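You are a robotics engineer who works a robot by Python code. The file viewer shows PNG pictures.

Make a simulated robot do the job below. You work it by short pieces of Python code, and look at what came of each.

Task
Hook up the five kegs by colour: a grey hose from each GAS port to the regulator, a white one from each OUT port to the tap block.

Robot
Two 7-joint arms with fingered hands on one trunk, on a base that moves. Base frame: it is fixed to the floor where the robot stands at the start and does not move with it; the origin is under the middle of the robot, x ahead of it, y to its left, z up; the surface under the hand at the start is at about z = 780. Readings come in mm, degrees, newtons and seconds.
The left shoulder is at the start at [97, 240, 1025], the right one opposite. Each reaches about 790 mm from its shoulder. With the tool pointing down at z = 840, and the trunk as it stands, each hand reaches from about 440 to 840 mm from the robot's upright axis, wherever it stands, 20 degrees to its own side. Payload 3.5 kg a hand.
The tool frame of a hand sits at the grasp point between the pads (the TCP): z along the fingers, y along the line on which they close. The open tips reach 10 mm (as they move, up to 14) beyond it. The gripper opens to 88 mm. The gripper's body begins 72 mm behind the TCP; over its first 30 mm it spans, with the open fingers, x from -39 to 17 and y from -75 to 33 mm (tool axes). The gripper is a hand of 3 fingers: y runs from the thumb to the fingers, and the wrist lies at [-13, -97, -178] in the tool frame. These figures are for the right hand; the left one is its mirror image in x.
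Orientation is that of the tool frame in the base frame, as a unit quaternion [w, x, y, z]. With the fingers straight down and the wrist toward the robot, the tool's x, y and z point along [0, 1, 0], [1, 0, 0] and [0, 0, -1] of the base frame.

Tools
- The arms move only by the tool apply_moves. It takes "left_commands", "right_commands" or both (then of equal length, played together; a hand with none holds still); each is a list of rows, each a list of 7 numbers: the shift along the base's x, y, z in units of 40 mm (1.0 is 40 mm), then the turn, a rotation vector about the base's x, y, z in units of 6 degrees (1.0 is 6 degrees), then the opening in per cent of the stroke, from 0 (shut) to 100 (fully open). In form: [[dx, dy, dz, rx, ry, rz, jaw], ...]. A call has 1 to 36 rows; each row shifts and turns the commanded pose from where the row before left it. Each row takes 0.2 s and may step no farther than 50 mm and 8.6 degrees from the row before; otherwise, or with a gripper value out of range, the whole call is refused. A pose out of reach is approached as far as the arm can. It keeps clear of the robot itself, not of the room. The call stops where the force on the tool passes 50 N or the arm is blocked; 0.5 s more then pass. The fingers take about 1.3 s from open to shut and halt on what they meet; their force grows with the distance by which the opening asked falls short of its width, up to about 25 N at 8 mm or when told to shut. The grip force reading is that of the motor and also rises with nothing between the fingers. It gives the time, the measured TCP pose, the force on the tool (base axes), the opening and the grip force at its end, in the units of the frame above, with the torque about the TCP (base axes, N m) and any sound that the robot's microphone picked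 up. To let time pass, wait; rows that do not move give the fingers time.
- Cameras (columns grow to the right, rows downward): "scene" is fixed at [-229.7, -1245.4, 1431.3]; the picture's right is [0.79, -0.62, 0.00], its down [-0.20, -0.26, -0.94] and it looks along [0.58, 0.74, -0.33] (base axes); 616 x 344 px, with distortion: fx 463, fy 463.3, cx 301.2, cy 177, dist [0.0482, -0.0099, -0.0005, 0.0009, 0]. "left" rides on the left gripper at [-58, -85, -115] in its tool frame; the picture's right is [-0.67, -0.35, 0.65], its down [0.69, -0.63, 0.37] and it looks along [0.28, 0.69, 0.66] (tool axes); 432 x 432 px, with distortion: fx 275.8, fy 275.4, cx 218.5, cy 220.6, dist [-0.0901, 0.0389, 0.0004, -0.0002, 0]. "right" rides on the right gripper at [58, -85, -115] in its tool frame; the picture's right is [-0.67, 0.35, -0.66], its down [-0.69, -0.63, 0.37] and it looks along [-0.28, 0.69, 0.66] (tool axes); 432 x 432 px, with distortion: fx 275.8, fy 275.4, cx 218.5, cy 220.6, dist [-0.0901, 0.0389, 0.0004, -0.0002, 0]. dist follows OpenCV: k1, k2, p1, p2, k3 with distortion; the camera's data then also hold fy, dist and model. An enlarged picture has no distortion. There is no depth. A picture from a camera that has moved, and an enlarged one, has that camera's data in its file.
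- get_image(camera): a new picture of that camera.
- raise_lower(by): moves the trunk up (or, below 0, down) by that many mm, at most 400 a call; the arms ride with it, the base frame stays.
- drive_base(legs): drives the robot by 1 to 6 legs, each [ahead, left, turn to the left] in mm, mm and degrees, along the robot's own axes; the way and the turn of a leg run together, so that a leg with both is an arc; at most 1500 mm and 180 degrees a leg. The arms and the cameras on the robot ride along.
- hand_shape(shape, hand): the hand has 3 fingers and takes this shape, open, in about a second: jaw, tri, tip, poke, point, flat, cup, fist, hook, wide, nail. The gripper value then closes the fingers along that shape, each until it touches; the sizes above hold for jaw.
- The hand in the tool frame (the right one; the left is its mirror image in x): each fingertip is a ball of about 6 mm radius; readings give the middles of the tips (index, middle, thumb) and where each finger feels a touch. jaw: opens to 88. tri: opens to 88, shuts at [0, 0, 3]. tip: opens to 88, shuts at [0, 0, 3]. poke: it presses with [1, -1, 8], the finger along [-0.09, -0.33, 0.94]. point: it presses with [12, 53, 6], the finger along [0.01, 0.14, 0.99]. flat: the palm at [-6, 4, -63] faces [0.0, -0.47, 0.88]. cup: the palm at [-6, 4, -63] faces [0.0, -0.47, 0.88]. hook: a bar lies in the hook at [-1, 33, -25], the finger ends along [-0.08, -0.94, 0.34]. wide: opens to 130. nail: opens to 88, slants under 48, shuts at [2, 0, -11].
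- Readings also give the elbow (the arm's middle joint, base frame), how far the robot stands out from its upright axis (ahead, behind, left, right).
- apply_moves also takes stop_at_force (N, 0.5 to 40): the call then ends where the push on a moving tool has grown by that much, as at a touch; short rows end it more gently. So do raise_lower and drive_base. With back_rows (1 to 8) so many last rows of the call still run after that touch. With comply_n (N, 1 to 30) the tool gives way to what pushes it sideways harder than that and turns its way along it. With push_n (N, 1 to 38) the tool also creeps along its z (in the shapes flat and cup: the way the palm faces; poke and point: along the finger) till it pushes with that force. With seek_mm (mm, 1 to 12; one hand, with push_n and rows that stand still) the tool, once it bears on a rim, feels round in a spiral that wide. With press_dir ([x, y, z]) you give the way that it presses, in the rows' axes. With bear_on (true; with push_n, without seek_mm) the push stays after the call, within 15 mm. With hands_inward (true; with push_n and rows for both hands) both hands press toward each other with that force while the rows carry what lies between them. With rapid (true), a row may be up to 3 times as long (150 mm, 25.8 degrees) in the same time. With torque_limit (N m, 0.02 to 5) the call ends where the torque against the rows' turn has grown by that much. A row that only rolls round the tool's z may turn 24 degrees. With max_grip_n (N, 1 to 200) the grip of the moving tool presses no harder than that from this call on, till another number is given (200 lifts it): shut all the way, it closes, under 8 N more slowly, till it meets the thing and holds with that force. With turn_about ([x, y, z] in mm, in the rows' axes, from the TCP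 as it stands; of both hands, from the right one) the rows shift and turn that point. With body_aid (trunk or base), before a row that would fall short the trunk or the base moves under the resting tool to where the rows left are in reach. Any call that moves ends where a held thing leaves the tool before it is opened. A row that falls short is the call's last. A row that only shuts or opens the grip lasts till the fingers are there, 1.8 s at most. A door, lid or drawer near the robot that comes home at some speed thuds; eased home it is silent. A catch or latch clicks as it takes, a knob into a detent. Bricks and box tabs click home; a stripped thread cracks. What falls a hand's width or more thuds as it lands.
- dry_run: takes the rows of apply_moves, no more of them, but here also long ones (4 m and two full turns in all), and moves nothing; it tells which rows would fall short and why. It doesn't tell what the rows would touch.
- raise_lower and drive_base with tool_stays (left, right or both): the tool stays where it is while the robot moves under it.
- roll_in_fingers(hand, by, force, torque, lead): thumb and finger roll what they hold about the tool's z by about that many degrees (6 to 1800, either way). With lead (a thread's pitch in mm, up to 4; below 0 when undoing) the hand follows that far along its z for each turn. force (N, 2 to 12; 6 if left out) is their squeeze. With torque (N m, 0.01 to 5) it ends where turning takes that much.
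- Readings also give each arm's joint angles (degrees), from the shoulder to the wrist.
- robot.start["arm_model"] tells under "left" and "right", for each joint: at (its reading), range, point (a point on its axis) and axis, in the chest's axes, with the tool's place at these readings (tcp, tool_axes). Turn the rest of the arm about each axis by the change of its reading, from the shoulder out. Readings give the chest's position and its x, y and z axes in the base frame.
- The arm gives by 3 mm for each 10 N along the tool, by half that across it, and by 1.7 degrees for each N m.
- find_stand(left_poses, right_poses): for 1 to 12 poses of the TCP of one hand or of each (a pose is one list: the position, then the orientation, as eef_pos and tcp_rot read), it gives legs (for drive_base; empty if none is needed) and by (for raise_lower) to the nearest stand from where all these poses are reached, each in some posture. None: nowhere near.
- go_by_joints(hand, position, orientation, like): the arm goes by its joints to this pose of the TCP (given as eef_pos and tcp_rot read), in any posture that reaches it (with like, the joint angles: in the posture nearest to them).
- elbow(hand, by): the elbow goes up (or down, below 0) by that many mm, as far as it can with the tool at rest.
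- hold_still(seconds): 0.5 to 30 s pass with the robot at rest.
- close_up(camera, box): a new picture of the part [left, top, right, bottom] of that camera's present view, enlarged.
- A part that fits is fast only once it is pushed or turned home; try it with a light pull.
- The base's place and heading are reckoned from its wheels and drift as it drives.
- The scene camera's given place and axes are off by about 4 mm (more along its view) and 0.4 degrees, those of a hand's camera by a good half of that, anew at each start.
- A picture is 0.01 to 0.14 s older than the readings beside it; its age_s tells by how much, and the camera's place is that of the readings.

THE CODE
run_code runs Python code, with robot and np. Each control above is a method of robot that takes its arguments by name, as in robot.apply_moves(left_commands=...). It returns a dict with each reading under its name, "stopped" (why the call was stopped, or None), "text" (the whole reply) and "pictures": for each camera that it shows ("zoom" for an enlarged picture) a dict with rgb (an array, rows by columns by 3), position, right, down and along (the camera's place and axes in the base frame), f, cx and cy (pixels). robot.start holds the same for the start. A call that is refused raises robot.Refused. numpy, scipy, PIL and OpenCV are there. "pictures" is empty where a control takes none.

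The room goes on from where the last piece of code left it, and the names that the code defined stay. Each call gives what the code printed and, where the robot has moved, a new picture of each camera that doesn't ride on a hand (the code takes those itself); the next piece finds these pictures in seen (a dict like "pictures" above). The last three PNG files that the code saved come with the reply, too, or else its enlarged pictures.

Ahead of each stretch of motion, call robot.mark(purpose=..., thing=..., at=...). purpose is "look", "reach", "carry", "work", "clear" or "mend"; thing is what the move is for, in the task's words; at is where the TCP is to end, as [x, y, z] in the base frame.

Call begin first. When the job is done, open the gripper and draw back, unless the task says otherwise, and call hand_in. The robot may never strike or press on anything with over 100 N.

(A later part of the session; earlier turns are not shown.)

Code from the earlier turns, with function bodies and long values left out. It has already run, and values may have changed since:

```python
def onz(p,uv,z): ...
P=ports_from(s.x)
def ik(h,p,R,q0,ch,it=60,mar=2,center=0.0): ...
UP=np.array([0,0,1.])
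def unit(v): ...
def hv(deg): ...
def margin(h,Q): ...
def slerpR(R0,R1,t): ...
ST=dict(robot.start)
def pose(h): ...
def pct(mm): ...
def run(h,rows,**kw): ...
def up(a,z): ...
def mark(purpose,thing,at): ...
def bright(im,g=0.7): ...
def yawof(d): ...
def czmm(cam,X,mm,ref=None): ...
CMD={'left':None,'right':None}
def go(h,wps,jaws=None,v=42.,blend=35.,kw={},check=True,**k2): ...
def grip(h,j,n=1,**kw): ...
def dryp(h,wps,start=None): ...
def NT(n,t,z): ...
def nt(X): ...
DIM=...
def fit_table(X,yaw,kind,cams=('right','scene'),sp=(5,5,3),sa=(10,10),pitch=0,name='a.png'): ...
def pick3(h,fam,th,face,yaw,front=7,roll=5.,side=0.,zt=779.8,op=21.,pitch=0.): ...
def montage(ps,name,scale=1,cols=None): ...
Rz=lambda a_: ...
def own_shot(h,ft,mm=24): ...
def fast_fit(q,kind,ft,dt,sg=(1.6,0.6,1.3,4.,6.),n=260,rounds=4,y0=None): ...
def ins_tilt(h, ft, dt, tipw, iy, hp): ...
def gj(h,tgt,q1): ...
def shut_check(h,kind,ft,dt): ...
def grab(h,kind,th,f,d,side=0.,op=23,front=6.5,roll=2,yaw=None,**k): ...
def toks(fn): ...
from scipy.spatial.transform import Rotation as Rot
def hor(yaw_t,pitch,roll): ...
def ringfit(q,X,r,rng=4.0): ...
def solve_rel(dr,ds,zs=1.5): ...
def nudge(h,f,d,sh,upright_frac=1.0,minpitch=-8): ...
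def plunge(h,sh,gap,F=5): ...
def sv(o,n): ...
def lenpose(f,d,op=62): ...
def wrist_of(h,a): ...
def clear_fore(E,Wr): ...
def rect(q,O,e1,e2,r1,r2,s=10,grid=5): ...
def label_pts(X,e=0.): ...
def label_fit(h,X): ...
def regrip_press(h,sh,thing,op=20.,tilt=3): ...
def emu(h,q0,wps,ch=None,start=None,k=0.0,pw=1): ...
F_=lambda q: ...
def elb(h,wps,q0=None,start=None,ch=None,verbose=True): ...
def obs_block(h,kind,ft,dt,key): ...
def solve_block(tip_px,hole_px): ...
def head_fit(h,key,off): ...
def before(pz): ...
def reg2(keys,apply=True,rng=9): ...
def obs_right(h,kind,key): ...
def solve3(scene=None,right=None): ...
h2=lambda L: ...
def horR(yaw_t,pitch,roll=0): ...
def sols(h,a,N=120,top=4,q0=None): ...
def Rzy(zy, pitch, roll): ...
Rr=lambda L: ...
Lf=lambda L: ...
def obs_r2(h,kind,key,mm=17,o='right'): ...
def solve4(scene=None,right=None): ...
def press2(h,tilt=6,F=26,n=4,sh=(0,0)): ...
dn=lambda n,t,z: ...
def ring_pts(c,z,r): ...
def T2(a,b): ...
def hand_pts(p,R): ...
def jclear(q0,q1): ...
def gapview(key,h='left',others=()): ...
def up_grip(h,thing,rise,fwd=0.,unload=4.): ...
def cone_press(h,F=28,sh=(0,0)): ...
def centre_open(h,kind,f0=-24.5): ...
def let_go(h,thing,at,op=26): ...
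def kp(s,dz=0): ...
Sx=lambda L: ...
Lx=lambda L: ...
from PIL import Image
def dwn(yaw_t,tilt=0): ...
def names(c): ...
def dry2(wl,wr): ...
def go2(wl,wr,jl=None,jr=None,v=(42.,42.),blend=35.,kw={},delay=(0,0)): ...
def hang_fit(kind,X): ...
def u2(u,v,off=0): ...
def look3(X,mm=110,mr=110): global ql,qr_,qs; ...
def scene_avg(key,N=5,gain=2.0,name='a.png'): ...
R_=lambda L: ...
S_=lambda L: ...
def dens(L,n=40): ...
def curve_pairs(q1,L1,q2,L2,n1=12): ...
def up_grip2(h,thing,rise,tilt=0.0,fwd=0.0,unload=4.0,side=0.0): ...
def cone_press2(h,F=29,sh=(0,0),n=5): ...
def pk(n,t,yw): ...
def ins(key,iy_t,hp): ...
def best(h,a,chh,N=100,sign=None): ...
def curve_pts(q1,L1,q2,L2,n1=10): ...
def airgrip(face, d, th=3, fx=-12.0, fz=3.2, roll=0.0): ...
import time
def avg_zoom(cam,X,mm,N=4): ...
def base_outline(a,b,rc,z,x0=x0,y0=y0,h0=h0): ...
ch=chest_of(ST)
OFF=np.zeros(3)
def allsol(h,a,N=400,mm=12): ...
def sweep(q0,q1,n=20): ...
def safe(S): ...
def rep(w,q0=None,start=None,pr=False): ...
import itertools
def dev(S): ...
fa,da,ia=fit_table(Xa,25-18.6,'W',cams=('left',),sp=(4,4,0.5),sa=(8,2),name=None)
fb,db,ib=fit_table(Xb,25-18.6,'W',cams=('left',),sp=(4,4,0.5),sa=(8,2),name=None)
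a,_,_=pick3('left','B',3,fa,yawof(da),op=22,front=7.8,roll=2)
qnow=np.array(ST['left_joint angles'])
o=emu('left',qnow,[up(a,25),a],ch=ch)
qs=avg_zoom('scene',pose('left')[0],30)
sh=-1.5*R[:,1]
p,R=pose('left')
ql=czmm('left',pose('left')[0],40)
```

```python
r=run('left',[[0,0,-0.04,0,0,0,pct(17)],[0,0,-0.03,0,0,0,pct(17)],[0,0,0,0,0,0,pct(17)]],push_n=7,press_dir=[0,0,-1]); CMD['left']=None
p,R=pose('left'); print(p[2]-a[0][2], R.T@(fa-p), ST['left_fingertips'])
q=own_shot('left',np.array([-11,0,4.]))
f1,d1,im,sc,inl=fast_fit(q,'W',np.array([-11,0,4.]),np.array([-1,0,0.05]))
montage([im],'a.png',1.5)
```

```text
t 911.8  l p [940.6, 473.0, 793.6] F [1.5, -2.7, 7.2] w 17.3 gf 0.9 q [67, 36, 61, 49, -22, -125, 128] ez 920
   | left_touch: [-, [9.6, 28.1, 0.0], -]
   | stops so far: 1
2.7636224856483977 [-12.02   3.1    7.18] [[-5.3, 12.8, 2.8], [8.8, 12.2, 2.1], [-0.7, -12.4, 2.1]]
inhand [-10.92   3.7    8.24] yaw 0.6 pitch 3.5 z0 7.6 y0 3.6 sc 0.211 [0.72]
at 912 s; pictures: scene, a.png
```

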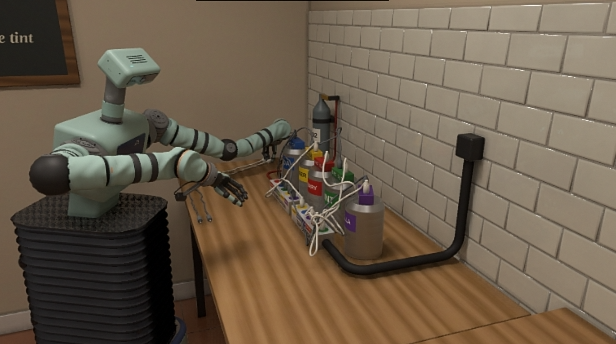

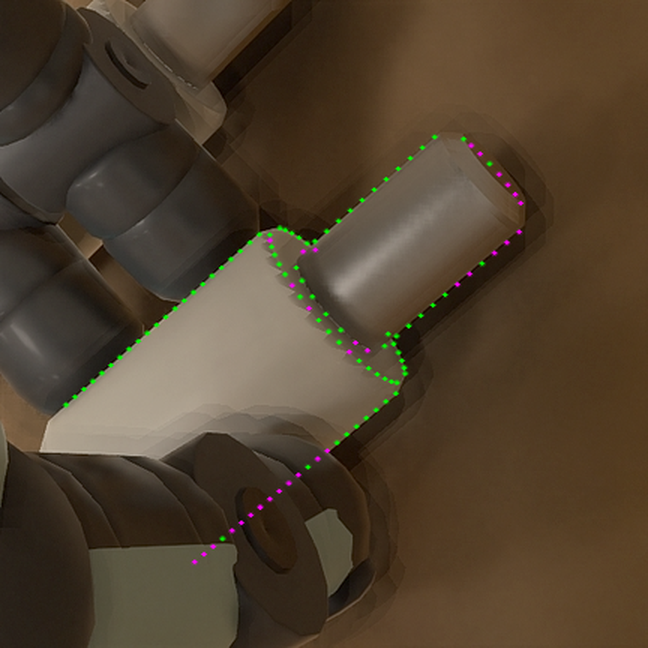

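```python
sh=-7.0*unit(np.r_[R[:2,1],0]); 
r=run('left',[[sh[0]/80,sh[1]/80,0.04,0,0,0,pct(20)],[sh[0]/80,sh[1]/80,0,0,0,0,pct(21)]]); CMD['left']=None
r=run('left',[[0,0,-0.05,0,0,0,pct(21)],[0,0,-0.03,0,0,0,pct(21)],[0,0,0,0,0,0,pct(21)]],push_n=3.5,press_dir=[0,0,-1]); CMD['left']=None
p,R=pose('left'); print(p[2]-a[0][2], R.T@(fa-p), ST['left_fingertips'])
f2_,d2_,ia=fit_table(fa+0.5*sh,yawof(da),'W',cams=('left',),sp=(4,4,0.3),sa=(8,2))
print(R.T@(f2_-p),R.T@d2_)
```

```text
t 912.8  l p [941.9, 467.1, 791.3] F [0.9, 0.1, 0.6] w 19.9 gf 0.0 q [67, 36, 61, 48, -23, -125, 129] ez 922
   | stops so far: 1
t 913.8  l p [941.2, 466.5, 792.3] F [0.0, 0.4, 5.0] w 20.8 gf 0.1 q [67, 36, 62, 48, -23, -125, 129] ez 922
   | left_touch: [-, -, [-3.3, -19.0, 10.5]]
   | stops so far: 1
1.4636224856483295 [-12.2    9.73   6.15] [[-5.1, 15.5, 4.3], [8.9, 16.9, 2.7], [0.0, -16.8, 2.9]]
plug [951.61 470.7  786.76] nt [751.77 749.64 786.76] yaw 6.3 pitch -1.3 sc 0.48
[-10.51   2.78   6.21] [-1.   -0.    0.07]
at 914 s; pictures: scene, a.png
```

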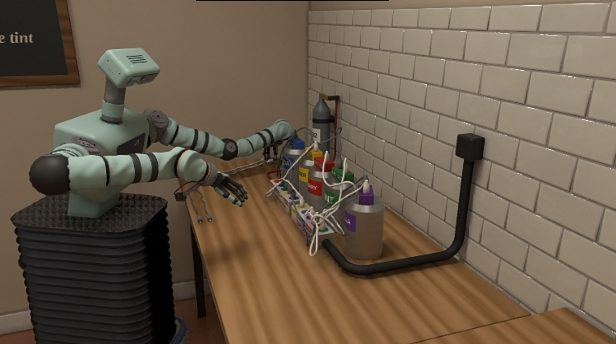

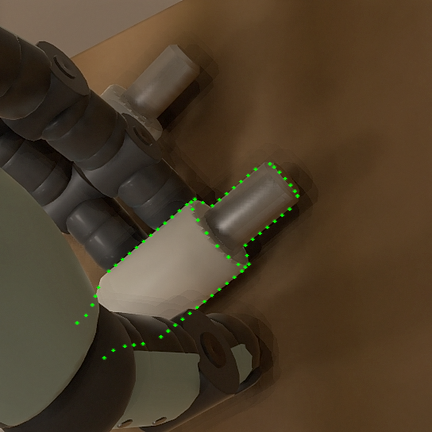

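```python
res=shut_check('left','W',np.array([-11,0,3.5]),np.array([-1,0,0.05])); print(res)
```

```text
t 915.1  l p [942.0, 468.1, 790.2] F [1.0, 0.5, 0.2] w 10.1 gf 6.1 q [67, 36, 62, 48, -23, -125, 129] ez 922
   | left_touch: [[-4.6, 7.9, 3.1], [8.2, 6.8, 3.6], [-1.2, -9.1, 4.0]]
   | stops so far: 1
inhand [-10.6    1.17   4.34] yaw -2.0 pitch 2.6 z0 3.9 y0 1.5 sc 0.197 [0.62]
grip ok
(array([-11.16,   0.15,   2.93]), array([-1.  , -0.03,  0.05]), True)
at 915 s; pictures: scene, a.png
```

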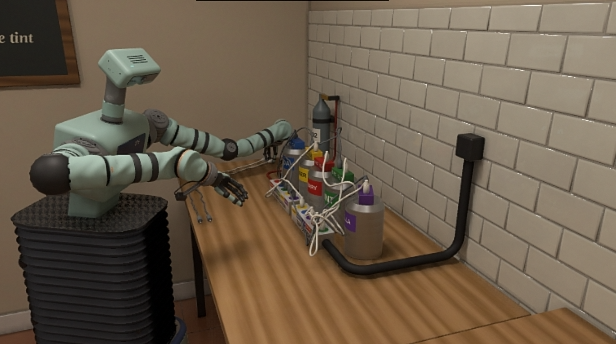

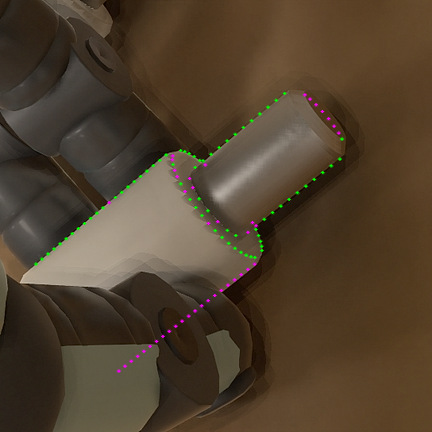

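```python
FT,DT=res[0],res[1]
qnow=np.array(ST['left_joint angles']); cur=pose('left')
hovT,tauT=ins_tilt('left',FT,DT,P['Tsoda']+OFF+[0,0,12],-18,7); print(nt(hovT[0]),tauT)
def emu2(q0,start,wps,mmin=5,clmin=105):
    q=np.array(q0,float); c=start; mm=99; cl=999; mx=0; out=[]
    for w in wps:
        n=max(2,int(max(np.linalg.norm(w[0]-c[0])/20,np.degrees(Rot.from_matrix(w[1]@c[1].T).magnitude())/4)))
        for i in range(1,n+1):
            p=c[0]+(w[0]-c[0])*i/n; R=slerpR(c[1],w[1],i/n)
            q2,ep,er,pts=ik('left',p,R,q,ch,it=8)
            m=margin('left',q2[None])[0]; wr=wrist_of('left',(p,R)); k=clear_fore(pts[3],wr)
            mx=max(mx,np.abs(q2-q).max()); q=q2; mm=min(mm,m); cl=min(cl,k)
            out.append(np.r_[q,nt(pts[3]),nt(wr)])
            if ep>1 or m<mmin or k<clmin: return None
        c=w
    return mm,cl,mx,np.array(out)
rng=np.random.default_rng(1); t0=time.time(); found=[]; N=0
while time.time()-t0<100:
    N+=1
    y1=rng.uniform(130,200); y2=rng.uniform(50,y1-10); y3=rng.uniform(-15,y2)
    w=[(cur[0]+[0,0,35],cur[1]),
       (NT(rng.uniform(600,740),rng.uniform(620,740),rng.uniform(880,1000)),hor(y1,rng.uniform(70,100),0)),
       (NT(rng.uniform(520,700),rng.uniform(520,700),rng.uniform(900,1080)),hor(y2,rng.uniform(45,100),0)),
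       (NT(rng.uniform(480,580),rng.uniform(250,480),rng.uniform(900,1060)),hor(y3,rng.uniform(25,80),0)),
       (NT(570,60,915),hor(0,18,0)),hovT]
    o=emu2(qnow,cur,w)
    if o: found.append((o,w,(y1,y2,y3)))
print(N,len(found))
found.sort(key=lambda a:-min(a[0][0],15)+a[0][2]/3)
for o,w,y in found[:8]: print('m %.0f cl %.0f step %.0f'%o[:3],o[3][-1].round(),[nt(x[0]).round().tolist() for x in w[1:4]],np.round(y))
```

```text
[651.17  33.01 869.77] 4.354383032366747
2918 0
at 915 s; pictures: none, as the robot has not moved
```

```python
starts=[]
for n,t,z,yw in itertools.product((600,660,710),(620,680,730),(880,940),(205,180,160)):
    w=[(cur[0]+[0,0,35],cur[1]),(NT(n,t,z),hor(yw,88,0))]
    o=emu2(qnow,cur,w,mmin=10)
    if o: starts.append((w,o[3][-1,:7],(n,t,z,yw)))
print(len(starts))
ends=[]
for n,t,z,yw,pt in itertools.product((540,600,660),(420,520,620),(920,990),(-20,10,40),(45,75)):
    if t<560 and n>590: continue
    a=(NT(n,t,z),hor(yw,pt,0))
    Q,E=allsol('left',a,N=60,mm=12)
    kp=[]
    for q in Q:
        if q[5]<0 and all(np.abs(q-k).max()>25 for k in kp): kp.append(q)
    for q in kp:
        w=[(NT(555,min(t-120,330),960),hor(-15,35,0)),(NT(570,60,915),hor(0,18,0)),hovT]
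        o=emu2(q,a,w,mmin=5,clmin=85)
        if o: ends.append((a,q,o,(n,t,z,yw,pt),w))
print(len(ends))
res_=[]
for w,q0,ks in starts:
    for a,q,o,ke,w2 in ends:
        if np.abs(q-q0).max()>175: continue
        S=sweep(q0,q,10)
        if safe(S)>615 or S[:,2].min()<850 or S[:,8].min()<895 or S[:,11].min()<850 or S[:,1].max()>770: continue
        L=np.linalg.norm(np.diff(S[:,:3],axis=0),axis=1).sum()
        res_.append((np.abs(q-q0).max()+L/5+dev(S)/3,L,dev(S),o[0],o[1],ks,ke,q0.round(),q.round(),w,a,w2))
res_.sort(key=lambda a:a[0]); print(len(res_))
for a in res_[:10]: print('%.0f L %.0f dev %.0f m %.0f cl %.0f'%a[:5],*a[5:9])
```

```text
28
0
0
at 915 s; pictures: none, as the robot has not moved
```

```python
Q,E=allsol('left',hovT,N=200,mm=8)
kp=[]
for q,e in zip(Q,E):
    if all(np.abs(q-k[0]).max()>14 for k in kp): kp.append((q,e))
kp.sort(key=lambda a:(np.sign(a[0][5]),a[1][2]))
for q,e in kp: print(q.round(),nt(e).round(),'cl %.0f m %.0f'%(clear_fore(e,wrist_of('left',hovT)),margin('left',q[None])[0]))
print(toks(clear_fore))
```

```text
[ 71.  19. -53.  78.  -8. -64.  13.] [455. 415. 888.] cl 109 m 42
[ 88.  27. -81.  79.   6. -73.  39.] [491. 407. 973.] cl 121 m 50
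[ 99.  27. -97.  79.  14. -76.  52.] [ 493.  390. 1020.] cl 121 m 50
[ 111.   24. -115.   78.   24.  -76.   68.] [ 479.  360. 1071.] cl 121 m 32
[ 121.   17. -132.   78.   32.  -74.   82.] [ 448.  325. 1109.] cl 121 m 15
[ 71.  19. -53.  78. 137.  64. 158.] [455. 415. 888.] cl 109 m 14
np linspace + NULL|self 0 1 30 CALL None None BUILD_SLICE None BUILD_TUPLE BINARY_SUBSCR ts np array + NULL|self E 1 ts - * Wr, ts * + GET_ITER x SWAP BUILD_LIST SWAP GET_ITER to L2 x nt + NULL x CALL LIST_APPEND to L1 END_FOR SWAP x CALL Pn Pn None None BUILD_SLICE 2 BUILD_TUPLE BINARY_SUBSCR 779.8 - dz np maximum + NULL|self 295 Pn None None BUILD_SLICE 0 BUILD_TUPLE BINARY_SUBSCR - 0 CALL dn float + NULL np min + NULL|self np hypot + NULL|self np maximum + NULL|self dz 0 CALL dn CALL CALL CALL RETURN_VALUE SWAP SWAP x RERAISE
at 915 s; pictures: none, as the robot has not moved
```

```python
ends=[]; t0=time.time()
mids=[(NT(560,350,960),hor(-35,45,0)),(NT(560,350,930),hor(-25,65,0)),(NT(565,330,1000),hor(-40,35,0))]
for n,t,z,yw,pt in itertools.product((570,640,700),(460,560,640),(920,990),(-20,10,40),(50,80)):
    if t<570 and n>590: continue
    a=(NT(n,t,z),hor(yw,pt,0))
    Q,E=allsol('left',a,N=60,mm=10)
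    kp=[]
    for q in Q:
        if q[5]<0 and all(np.abs(q-k).max()>22 for k in kp): kp.append(q)
    for q in kp:
        bo=None
        for md in mids:
            w=[md,(NT(575,90,920),hor(-8,22,0)),hovT]
            o=emu2(q,a,w,mmin=4,clmin=85)
            if o and (bo is None or o[0]>bo[0][0]): bo=(o,w)
        if bo: ends.append((a,q,bo[0],(n,t,z,yw,pt),bo[1]))
print(len(ends),time.time()-t0)
res_=[]
for w,q0,ks in starts:
    for a,q,o,ke,w2 in ends:
        if np.abs(q-q0).max()>175: continue
        S=sweep(q0,q,10)
        if safe(S)>615 or S[:,2].min()<850 or S[:,8].min()<895 or S[:,11].min()<850 or S[:,1].max()>780: continue
        L=np.linalg.norm(np.diff(S[:,:3],axis=0),axis=1).sum()
        res_.append((np.abs(q-q0).max()+L/5+dev(S)/3,L,dev(S),o[0],o[1],ks,ke,q0.round(),q.round(),w,a,w2))
res_.sort(key=lambda a:a[0]); print(len(res_))
for a in res_[:14]: print('%.0f L %.0f dev %.0f m %.0f cl %.0f'%a[:5],*a[5:9])
```

```text
85 35.4241828918457
25
196 L 238 dev 75 m 17 cl 108 (710, 730, 940, 160) (700, 640, 990, 40, 80) [  66.   35.   54.   85.   -1. -137.   73.] [  5.  90.  36.  86. 123. -93.   0.]
203 L 188 dev 47 m 17 cl 121 (710, 730, 940, 160) (700, 640, 990, -20, 50) [  66.   35.   54.   85.   -1. -137.   73.] [   9.   82.   38.   77.  149. -103.  -72.]
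203 L 232 dev 90 m 17 cl 108 (710, 680, 940, 160) (700, 640, 990, 40, 80) [  69.   29.   52.   89.   -4. -140.   77.] [  5.  90.  36.  86. 123. -93.   0.]
208 L 227 dev 49 m 18 cl 102 (710, 730, 940, 160) (640, 640, 990, 10, 80) [  66.   35.   54.   85.   -1. -137.   73.] [   2.   84.   46.   88.  145. -112.  -18.]
211 L 181 dev 54 m 17 cl 121 (710, 730, 940, 160) (700, 640, 920, -20, 50) [  66.   35.   54.   85.   -1. -137.   73.] [  2.  78.  34.  80. 146. -92. -83.]
214 L 175 dev 62 m 18 cl 87 (710, 730, 940, 180) (700, 640, 920, -20, 50) [  72.   35.   56.   76.  -13. -139.   92.] [  19.   64.   42.   81.  136. -117.  -66.]
216 L 198 dev 67 m 14 cl 95 (710, 730, 940, 160) (700, 640, 990, 10, 80) [  66.   35.   54.   85.   -1. -137.   73.] [ 14.  99.  17.  70. 153. -98. -37.]
217 L 182 dev 71 m 14 cl 95 (710, 680, 940, 160) (700, 640, 990, 10, 80) [  69.   29.   52.   89.   -4. -140.   77.] [ 14.  99.  17.  70. 153. -98. -37.]
227 L 219 dev 59 m 17 cl 121 (710, 730, 940, 180) (700, 640, 990, -20, 50) [  72.   35.   56.   76.  -13. -139.   92.] [   9.   82.   38.   77.  149. -103.  -72.]
228 L 247 dev 56 m 17 cl 107 (710, 730, 940, 180) (640, 640, 990, -20, 50) [  72.   35.   56.   76.  -13. -139.   92.] [   4.   71.   54.   93.  147. -114.  -57.]
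230 L 334 dev 64 m 18 cl 85 (710, 730, 940, 160) (570, 560, 990, 10, 80) [  66.   35.   54.   85.   -1. -137.   73.] [   3.   78.   49.  113.  141. -111.    4.]
232 L 284 dev 109 m 17 cl 108 (710, 680, 940, 180) (700, 640, 990, 40, 80) [  75.   29.   54.   79.  -16. -143.   96.] [  5.  90.  36.  86. 123. -93.   0.]
234 L 229 dev 84 m 17 cl 121 (660, 730, 940, 180) (700, 640, 990, -20, 50) [  68.   31.   57.   91.  -12. -145.   87.] [   9.   82.   38.   77.  149. -103.  -72.]
235 L 223 dev 72 m 14 cl 95 (710, 730, 940, 180) (700, 640, 990, 10, 80) [  72.   35.   56.   76.  -13. -139.   92.] [ 14.  99.  17.  70. 153. -98. -37.]
at 915 s; pictures: none, as the robot has not moved
```

```python
w=[(cur[0]+[0,0,35],cur[1]),(NT(685,715,930),hor(162,88,0))]
o=emu2(qnow,cur,w,mmin=10); print(o[:3],o[3][-1].round())
assert dryp('left',w)
mark('carry','white hose plug to the soda port of the tap block',hovT[0])
grip('left',0,max_grip_n=14)
r=go('left',w,v=34,blend=15)
qnow=np.array(ST['left_joint angles'])
res_=[]
for n,t,z,yw,pt in itertools.product((640,680),(590,630),(950,990),(-25,-10,10),(50,62)):
    a=(NT(n,t,z),hor(yw,pt,0))
    Q,E=allsol('left',a,N=60,mm=12)
    kp=[]
    for q in Q:
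        if q[5]<0 and np.abs(q-qnow).max()<170 and all(np.abs(q-k).max()>12 for k in kp): kp.append(q)
    for q in kp:
        S=sweep(qnow,q,10)
        if safe(S)>615 or S[:,2].min()<860 or S[:,8].min()<895 or S[:,11].min()<860 or S[:,1].max()>780: continue
        for md in mids:
            w2=[md,(NT(575,90,920),hor(-8,22,0)),hovT]
            o=emu2(q,a,w2,mmin=10,clmin=100)
            if o:
                L=np.linalg.norm(np.diff(S[:,:3],axis=0),axis=1).sum()
                res_.append((np.abs(q-qnow).max()+L/5+dev(S)/3,L,dev(S),o[0],o[1],(n,t,z,yw,pt),q.round(),o[3][-1,:7].round(),a,w2)); break
res_.sort(key=lambda a:a[0]); print(len(res_))
for a in res_[:8]: print('%.0f L %.0f dev %.0f m %.0f cl %.0f'%a[:5],*a[5:8])
look3(NT(640,700,850),200,300)
```

```text
(np.float64(23.2940731566828), 115.49138764578447, np.float64(7.637254809819261)) [  65.   30.   55.   93.   -2. -141.   74.  485.  518.  898.  649.  625. 1108.]
v 42 7 every row is in reach
left fingertips at the last pose, as now bent (base frame): [[888.0, 464.0, 925.0], [877.0, 473.0, 927.0], [870.0, 448.0, 927.0]]
t 915.6  l p [942.0, 468.0, 790.2] F [0.2, 0.6, 1.3] w 10.6 gf 14.0 q [67, 36, 62, 48, -23, -125, 129] ez 922
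   | left_touch: [[-5.7, 6.0, 1.3], [9.5, 7.1, 2.2], [-1.2, -9.4, 3.1]]
   | stops so far: 1
t 918.1  l p [875.1, 458.3, 931.3] F [0.7, -0.3, 0.9] w 9.8 gf 13.7 q [66, 29, 55, 95, -2, -142, 74] ez 900
   | left_touch: [[-4.7, 5.1, 2.1], [9.3, 5.8, 1.4], [-0.9, -9.0, 2.4]]
   | stops so far: 1
   err [-2.2 -0.9  1.3] ang 0.15 rows 10
0
at 920 s; pictures: scene, a.png, b.png
```

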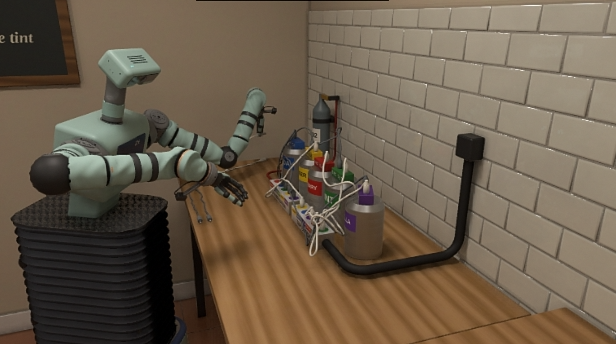

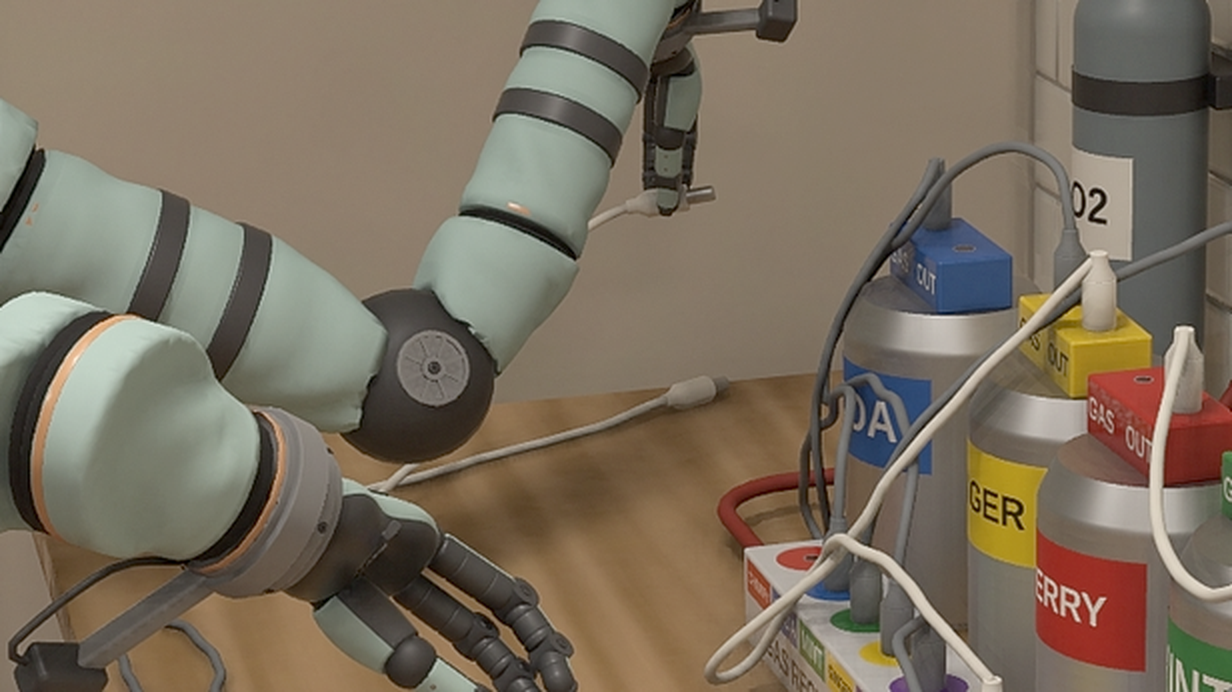

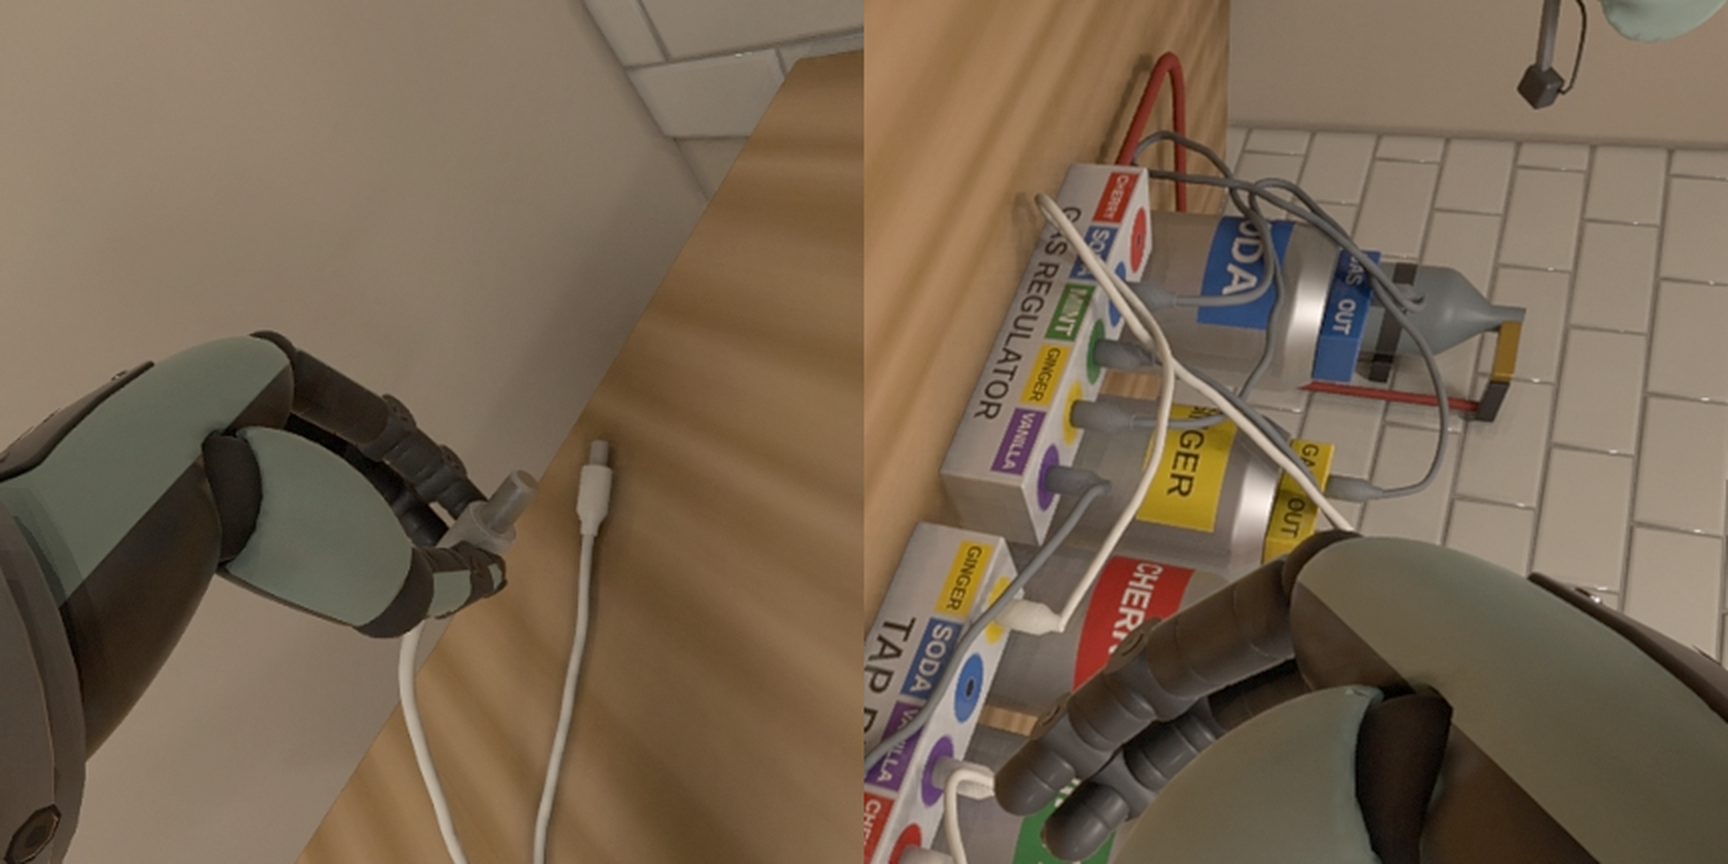

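```python
res_=[]
for n,t,z,yw,pt in itertools.product((640,690),(590,640),(960,1010),(-25,-5,20),(50,70)):
    a=(NT(n,t,z),hor(yw,pt,0))
    Q,E=allsol('left',a,N=60,mm=12)
    kp=[]
    for q in Q:
        if q[5]<0 and np.abs(q-qnow).max()<170 and all(np.abs(q-k).max()>12 for k in kp): kp.append(q)
    for q in kp:
        S=sweep(qnow,q,10)
        if safe(S)>615 or S[:,2].min()<860 or S[:,8].min()<870 or S[:,11].min()<860 or S[:,1].max()>790: continue
        for md in mids:
            w2=[md,(NT(575,90,920),hor(-8,22,0)),hovT]
            o=emu2(q,a,w2,mmin=10,clmin=98)
            if o:
                L=np.linalg.norm(np.diff(S[:,:3],axis=0),axis=1).sum()
                res_.append((np.abs(q-qnow).max()+L/5+dev(S)/3-S[:,8].min()+880,L,dev(S),o[0],o[1],S[:,8].min(),(n,t,z,yw,pt),q.round(),o[3][-1,:7].round(),a,w2)); break
res_.sort(key=lambda a:a[0]); print(len(res_))
for a in res_[:8]: print('%.0f L %.0f dev %.0f m %.0f cl %.0f el %.0f'%a[:6],*a[6:9])
```

```text
35
184 L 267 dev 83 m 17 cl 106 el 875 (690, 590, 960, 20, 50) [  7.  71.  39. 112.  96. -85. -19.] [ 71.  19. -53.  78.  -9. -64.  13.]
189 L 175 dev 58 m 18 cl 99 el 873 (690, 640, 960, -5, 50) [  11.   67.   47.   93.  126. -104.  -53.] [ 70.  18. -51.  78. -10. -63.  10.]
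191 L 249 dev 87 m 17 cl 111 el 877 (690, 640, 1010, 20, 50) [  4.  75.  50. 105. 107. -92. -24.] [ 72.  20. -54.  78.  -8. -65.  14.]
193 L 180 dev 67 m 17 cl 107 el 892 (690, 640, 960, -5, 70) [  14.   84.   30.   77.  144. -108.  -46.] [ 71.  19. -53.  78.  -8. -64.  13.]
194 L 297 dev 101 m 17 cl 110 el 884 (690, 590, 1010, 20, 50) [  8.  78.  42. 109. 103. -88. -16.] [ 71.  20. -54.  78.  -8. -65.  14.]
196 L 193 dev 71 m 16 cl 99 el 898 (690, 640, 1010, -5, 70) [  20.   88.   29.   73.  149. -115.  -40.] [ 70.  18. -51.  78. -10. -63.  11.]
200 L 317 dev 100 m 13 cl 109 el 875 (690, 590, 960, 20, 50) [ -5.  79.  41. 112.  96. -72. -20.] [ 71.  20. -54.  78.  -8. -64.  13.]
200 L 230 dev 82 m 17 cl 106 el 896 (690, 590, 960, -5, 70) [  19.   84.   24.   84.  140. -102.  -41.] [ 71.  19. -53.  78.  -9. -64.  12.]
at 920 s; pictures: none, as the robot has not moved
```

```python
a_=res_[3]; print(sweep(qnow,a_[7],8).round())
r=gj('left',a_[9],a_[7])
qnow=np.array(ST['left_joint angles']); cur=pose('left')
w2=[(NT(610,520,965),hor(-22,58,0)),(NT(555,340,960),hor(-35,45,0)),(NT(565,110,925),hor(-10,24,0))]
o=emu2(qnow,cur,w2+[(NT(615,45,900),hor(0,12,0)),hovT],mmin=3,clmin=80); print(o[:3],o[3][-1].round())
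look3(NT(600,600,850),250,300)
```

```text
[[ 681.  711.  936.  644.  620. 1114.  486.  513.  900.  713.  610. 1049.]
 [ 711.  725.  938.  645.  646. 1112.  480.  560.  893.  704.  614. 1044.]
 [ 733.  732.  941.  645.  668. 1113.  471.  605.  893.  684.  623. 1039.]
 [ 745.  730.  943.  644.  688. 1114.  458.  648.  900.  661.  638. 1035.]
 [ 748.  721.  944.  644.  704. 1117.  443.  686.  913.  638.  659. 1033.]
 [ 742.  706.  943.  644.  717. 1121.  427.  719.  933.  620.  683. 1035.]
 [ 729.  687.  944.  645.  728. 1125.  413.  745.  957.  609.  706. 1039.]
 [ 711.  664.  949.  647.  735. 1129.  400.  765.  986.  604.  723. 1044.]
 [ 692.  640.  961.  650.  740. 1132.  389.  778. 1017.  605.  733. 1049.]]
t 924.2 stopped (left hand): the held thing left the tool; the commanded pose is now the measured one l p [875.2, 458.2, 930.9] F [-0.7, -1.1, 0.5] w 0.0 gf 13.8 q [66, 29, 55, 95, -2, -142, 74] ez 900
   | heard: thud
   | stops so far: 1
Traceback (most recent call last):
  File "code504", line 5, in <module>
    o=emu2(qnow,cur,w2+[(NT(615,45,900),hor(0,12,0)),hovT],mmin=3,clmin=80); print(o[:3],o[3][-1].round())
                                                                                   ~^^^^
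TypeError: 'NoneType' object is not subscriptable
at 924 s; pictures: scene
```

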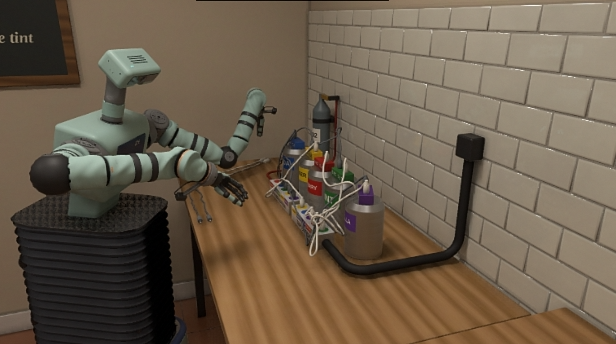

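```python
print(r['text'][:900])
look3(NT(660,740,800),130,300)
```

```text
t: 924.2
left_eef_pos: [875.2, 458.2, 930.9]
left_tcp_rot: [-0.019, 0.314, 0.949, 0.007]
left_force: [-0.7, -1.1, 0.5]
left_ft_torque: [-0.02, 0.0, 0.04]
left_grip_width: 0.0
left_grip_force: 13.8
left_shape: jaw
left_fingertips: [[-5.1, 2.6, 3.8], [9.4, 2.5, 2.9], [-0.1, -4.2, 2.1]]
left_joint angles: [65.5, 29.3, 54.8, 94.8, -2.5, -141.8, 74.0]
left_elbow: [625.0, 335.9, 900.0]
right_eef_pos: [368.7, -210.3, 946.3]
right_tcp_rot: [0.355, 0.361, 0.85, -0.149]
right_force: [0.7, 0.5, 0.5]
right_ft_torque: [-0.05, -0.04, 0.0]
right_grip_width: 23.7
right_grip_force: 0.2
right_shape: jaw
right_fingertips: [[4.8, 17.8, 3.8], [-9.4, 18.2, 2.5], [0.5, -19.0, 3.0]]
right_joint angles: [88.2, 91.8, -68.8, 119.3, 106.3, -32.3, -49.1]
right_elbow: [-71.6, -169.3, 1107.4]
trunk travel left (down, up): [-132.0, 323.0]
robot x, y, heading: [132.7, 348.0, -46.7]
stands out: [590.0, 241.0, 654.0, 575.
at 924 s; pictures: a.png, b.png
```

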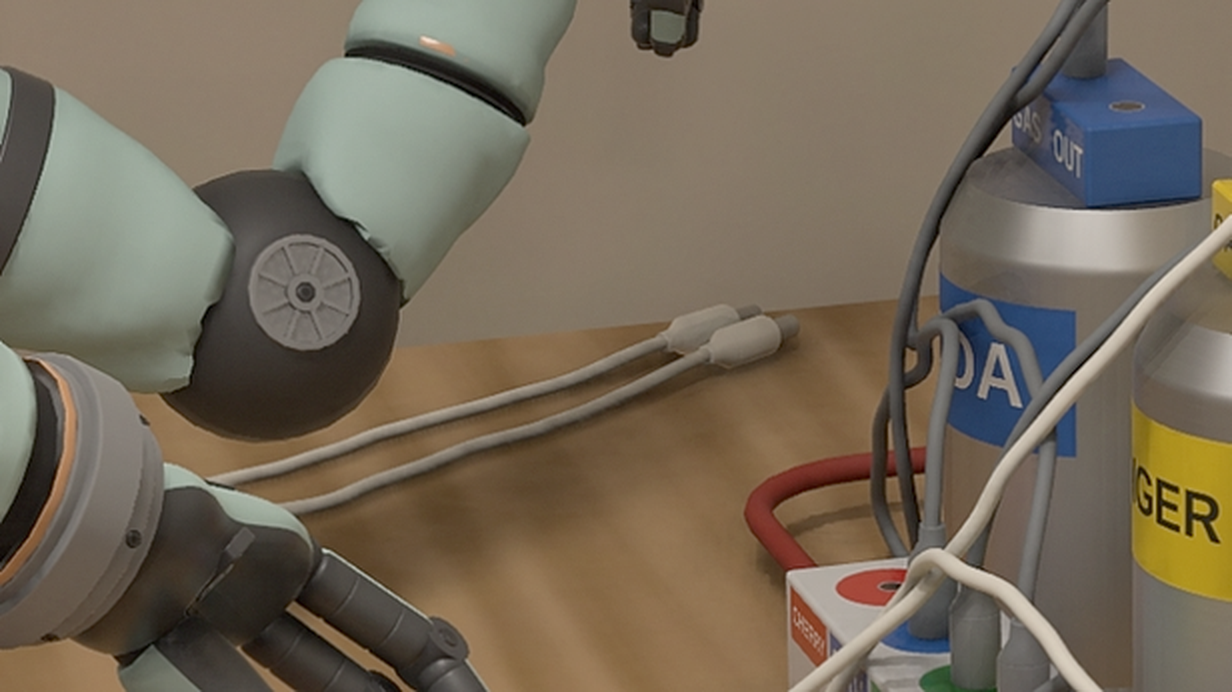

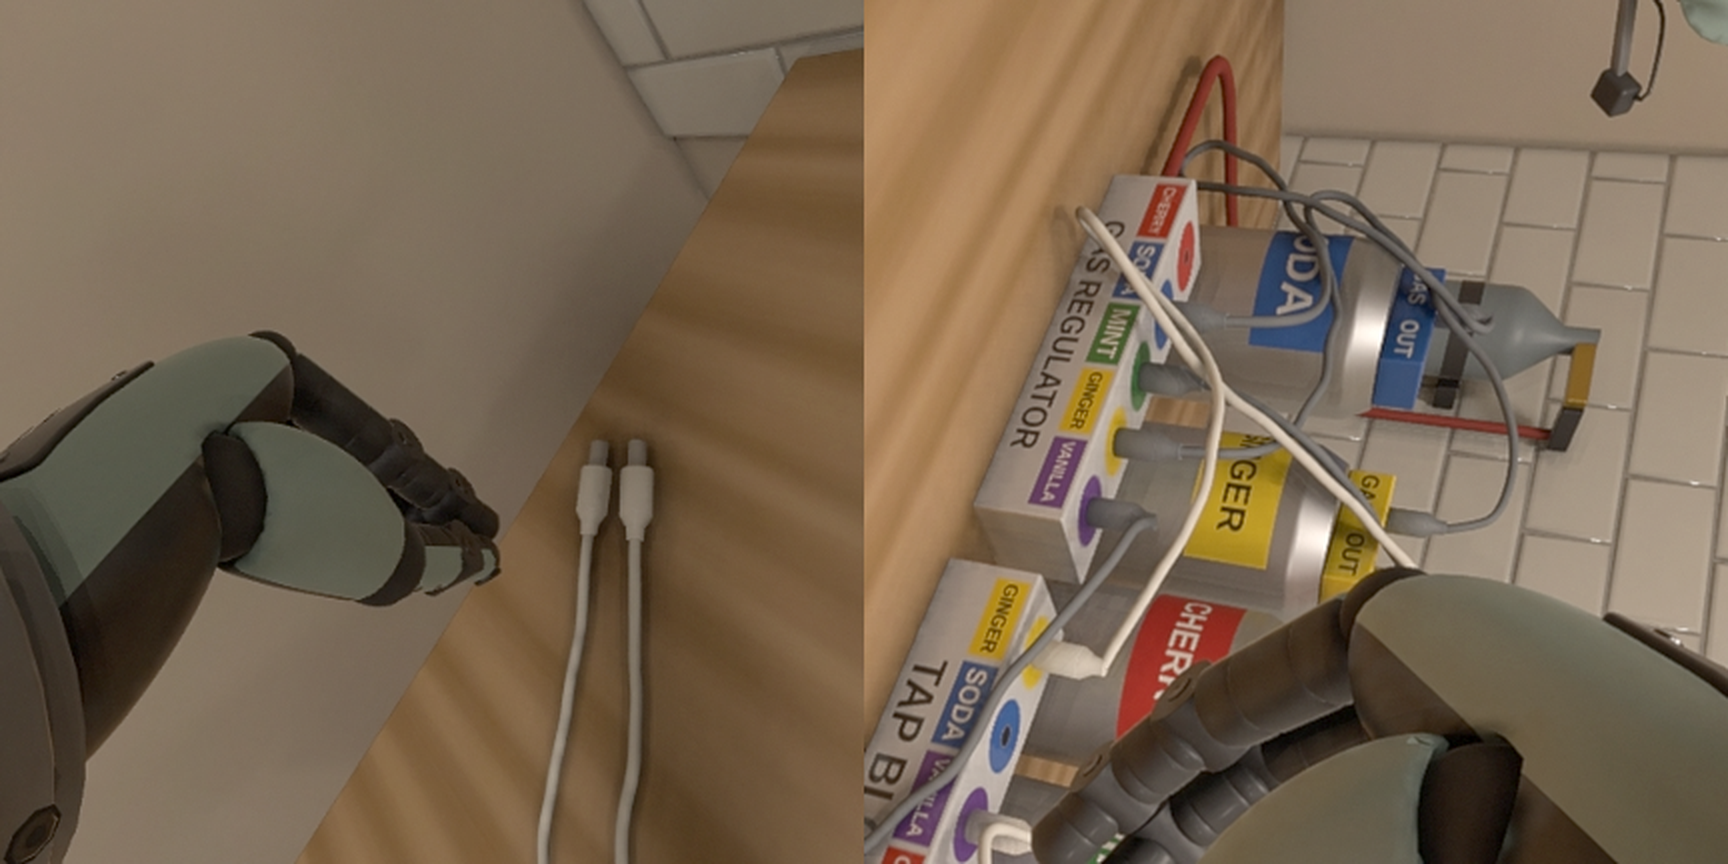

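```python
Xa=onz(ql,(637/2,468/2),787.5); Xb=onz(ql,(597/2,466/2),787.5); print(nt(Xa),nt(Xb))
fa,da,ia=fit_table(Xa,25-18.6,'W',cams=('left',),sp=(3,3,0.3),sa=(8,1.5),name=None)
fb,db,ib=fit_table(Xb,29-18.6,'W',cams=('left',),sp=(3,3,0.3),sa=(8,1.5),name=None)
montage(ia+ib,'a.png',1.2)
u=hv(yawof(da)); v=np.cross(UP,u)
print('b rel a', (fb-fa)@u,(fb-fa)@v, ((fb-12*db)-(fa-12*da))@v)
GJ=(a_[9],a_[7]); qG=a_[7]
w2=[(NT(610,520,965),hor(-22,58,0)),(NT(555,340,960),hor(-35,45,0)),(NT(565,110,925),hor(-10,24,0))]
o=emu2(qG,GJ[0],w2+[(NT(615,45,900),hor(0,12,0)),hovT],mmin=3,clmin=80); print(o[:3],o[3][::6].round())
```

```text
[735.29 762.99 787.5 ] [726.24 784.14 787.5 ]
plug [939.21 489.79 787.46] nt [733.93 763.78 787.46] yaw 13.9 pitch -0.0 sc 0.65
plug [936.8  512.88 787.23] nt [724.28 784.9  787.23] yaw 9.6 pitch -0.5 sc 0.64
b rel a 3.2198742523594728 22.99467963255347 23.887194691076115
(np.float64(12.541470296741807), 80.96382974592848, np.float64(8.33226188264743)) [[  11.   82.   33.   83.  144. -107.  -45.  383.  781. 1008.  638.  727. 1131.]
 [  10.   74.   37.  110.  138. -100.  -44.  372.  781.  966.  569.  641. 1123.]
 [  25.   69.   20.  124.  123.  -86.  -42.  409.  743.  945.  532.  538. 1105.]
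 [  45.   59.   -7.  131.   89.  -79.  -26.  460.  661.  917.  489.  422. 1075.]
 [  58.   34.  -30.  123.   45.  -88.   -9.  466.  521.  868.  441.  283. 1027.]
 [  67.   17.  -44.   91.    3.  -74.    0.  443.  418.  870.  444.  142.  950.]]
at 924 s; pictures: a.png
```

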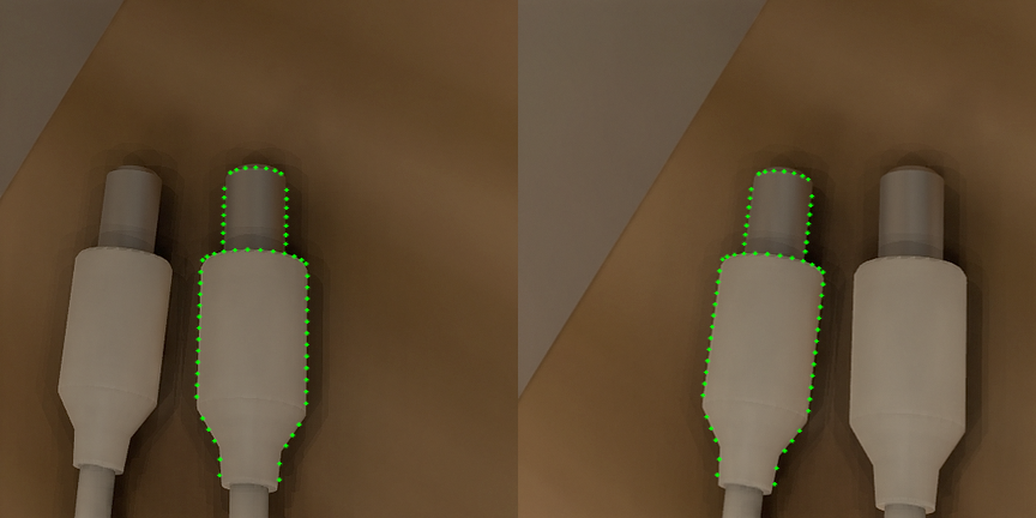

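```python
print(DIM)
best2=None
for m1 in [(NT(615,520,960),hor(-20,65,0)),(NT(615,520,985),hor(-15,65,0))]:
  for m2 in [(NT(560,350,930),hor(-25,65,0)),(NT(560,340,980),hor(-25,60,0)),(NT(555,340,1000),hor(-35,45,0))]:
    for m3 in [(NT(570,100,930),hor(-8,30,0)),(NT(560,120,950),hor(-5,40,0))]:
        ww=[m1,m2,m3,(NT(620,42,895),hor(0,12,0)),hovT]
        o=emu2(qG,GJ[0],ww,mmin=3,clmin=70)
        if o:
            sc=min(o[0],14)*2+min(o[1],115)
            if best2 is None or sc>best2[0]: best2=(sc,o[:3],ww,o[3][-1])
print(best2[1],best2[3].round(),[nt(x[0]).round().tolist() for x in best2[2]])
yw=yawof(da)-2
a,_,_=pick3('left','B',3,fa,yw,op=22,front=7.8,roll=1,side=-5.5)
print(nt(a[0]), a[1].T@(fa-a[0]))
qnow=np.array(ST['left_joint angles']); cur=pose('left')
w=[up(a,45),up(a,11)]
o=emu2(qnow,cur,w,mmin=10); print(o[:3],o[3][-1].round())
```

```text
{'G': {'R': 8.0, 'r': 3.2, 'pin': 15.6, 'L': 23.5, 'T': 30.5, 'N': 35.5, 'rn': 4.3, 'ch': 0.8}, 'W': {'R': 8.0, 'r': 4.75, 'pin': 15.6, 'L': 23.5, 'T': 30.5, 'N': 35.5, 'rn': 4.3, 'ch': 0.8}}
(np.float64(18.50474216678704), 121.23106856739344, np.float64(8.65539752769459)) [ 74.  22. -58.  78.  -6. -66.  18. 465. 416. 903. 475. 129. 901.] [[615.0, 520.0, 960.0], [560.0, 350.0, 930.0], [570.0, 100.0, 930.0], [620.0, 42.0, 895.0], [651.0, 33.0, 870.0]]
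[725.23 753.03 790.61] [-12.76   4.79   3.91]
(np.float64(24.14282170558843), 116.6822062919041, np.float64(5.7409793779653455)) [  68.   36.   66.   50.  -25. -127.  131.  498.  542.  926.  757.  655.  977.]
at 924 s; pictures: none, as the robot has not moved
```

```python
W2=best2[2]
mark('mend','white hose for the soda keg',a[0]-14*unit(np.r_[a[1][:2,1],0]))
r=go('left',w,jaws=[pct(22),pct(22)],v=36,blend=15)
p,R=pose('left')
yh=unit(np.r_[R[:2,1],0]); e=a[0]-p; e[2]=0
sh=-14*yh+e*0.7
rows=[[e[0]*0.7/40,e[1]*0.7/40,-0.05,0,0,0,pct(22)]]+[[-3.5*yh[0]/40,-3.5*yh[1]/40,-0.02,0,0,0,pct(22)]]*4+[[0,0,0,0,0,0,pct(22)]]*2
r=run('left',rows,push_n=2.5,press_dir=[0,0,-1]); CMD['left']=None
p,R=pose('left'); print(p[2]-a[0][2], R.T@(fa-p), ST['left_fingertips'])
f2_,d2_,ia=fit_table(p+R@np.array([-11.5,3,4.]),yawof(da),'W',cams=('left',),sp=(4,4,0.5),sa=(8,2))
print(R.T@(f2_-p),R.T@d2_)
```

```text
t 926.8  l p [928.6, 481.9, 800.3] F [0.4, 0.2, 0.2] w 20.4 gf 0.1 q [69, 35, 68, 53, -28, -127, 129] ez 926
   | stops so far: 1
   err [ 1.1 -0.5 -1.3] ang 0.45 rows 11
t 928.6  l p [930.7, 469.1, 792.2] F [0.8, 0.7, -1.1] w 20.4 gf 0.1 q [70, 34, 68, 50, -28, -126, 131] ez 922
   | stops so far: 1
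1.5886570342669302 [-12.26  18.46   5.64] [[-4.9, 17.3, 3.1], [8.9, 16.9, 3.5], [0.9, -17.0, 3.4]]
plug [941.98 474.03 788.06] nt [741.58 749.73 788.06] yaw 8.5 pitch -1.2 sc 0.48
[-11.81   2.48   4.81] [-1.   -0.06  0.07]
at 929 s; pictures: scene, a.png
```

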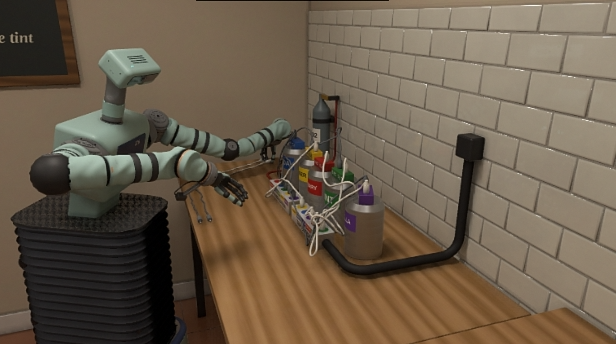

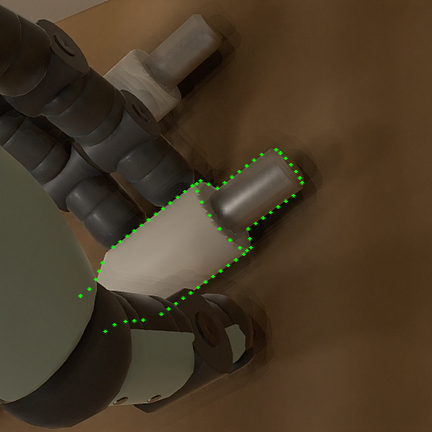

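```python
sh=2.0*yh+np.array([0,0,-0.8])
r=run('left',[[*(sh/40),0,0,0,0]],max_grip_n=6); CMD['left']=None
r=grip('left',0)
q=own_shot('left',np.array([-11.8,0,3.5]))
f1,d1,im,sc,inl=fast_fit(q,'W',np.array([-11.8,0,3.5]),np.array([-1,0,0.05]),sg=(2.2,0.6,1.3,4.0,4.0))
montage([im],'a.png',1.5); print(ST['left_fingertips'])
```

```text
t 929.3  l p [929.7, 470.8, 791.0] F [0.4, 1.5, 0.2] w 8.8 gf 5.7 q [69, 34, 68, 51, -28, -126, 130] ez 925
   | left_touch: [[-4.8, 6.1, 2.9], [8.5, 5.7, 2.7], [0.1, -9.1, 3.8]]
   | stops so far: 1
t 929.8  l p [929.8, 470.7, 790.6] F [0.3, 0.6, -0.1] w 11.4 gf 6.3 q [69, 34, 68, 51, -28, -126, 130] ez 925
   | left_touch: [[-5.1, 7.2, 3.5], [9.1, 7.2, 2.7], [0.1, -8.4, 2.7]]
   | stops so far: 1
inhand [-11.24   1.77   3.2 ] yaw -1.8 pitch 3.2 z0 2.6 y0 2.1 sc 0.199 [0.68]
[[-4.9, 11.4, 2.4], [9.2, 11.6, 3.2], [0.2, -11.4, 3.3]]
at 930 s; pictures: scene, a.png
```

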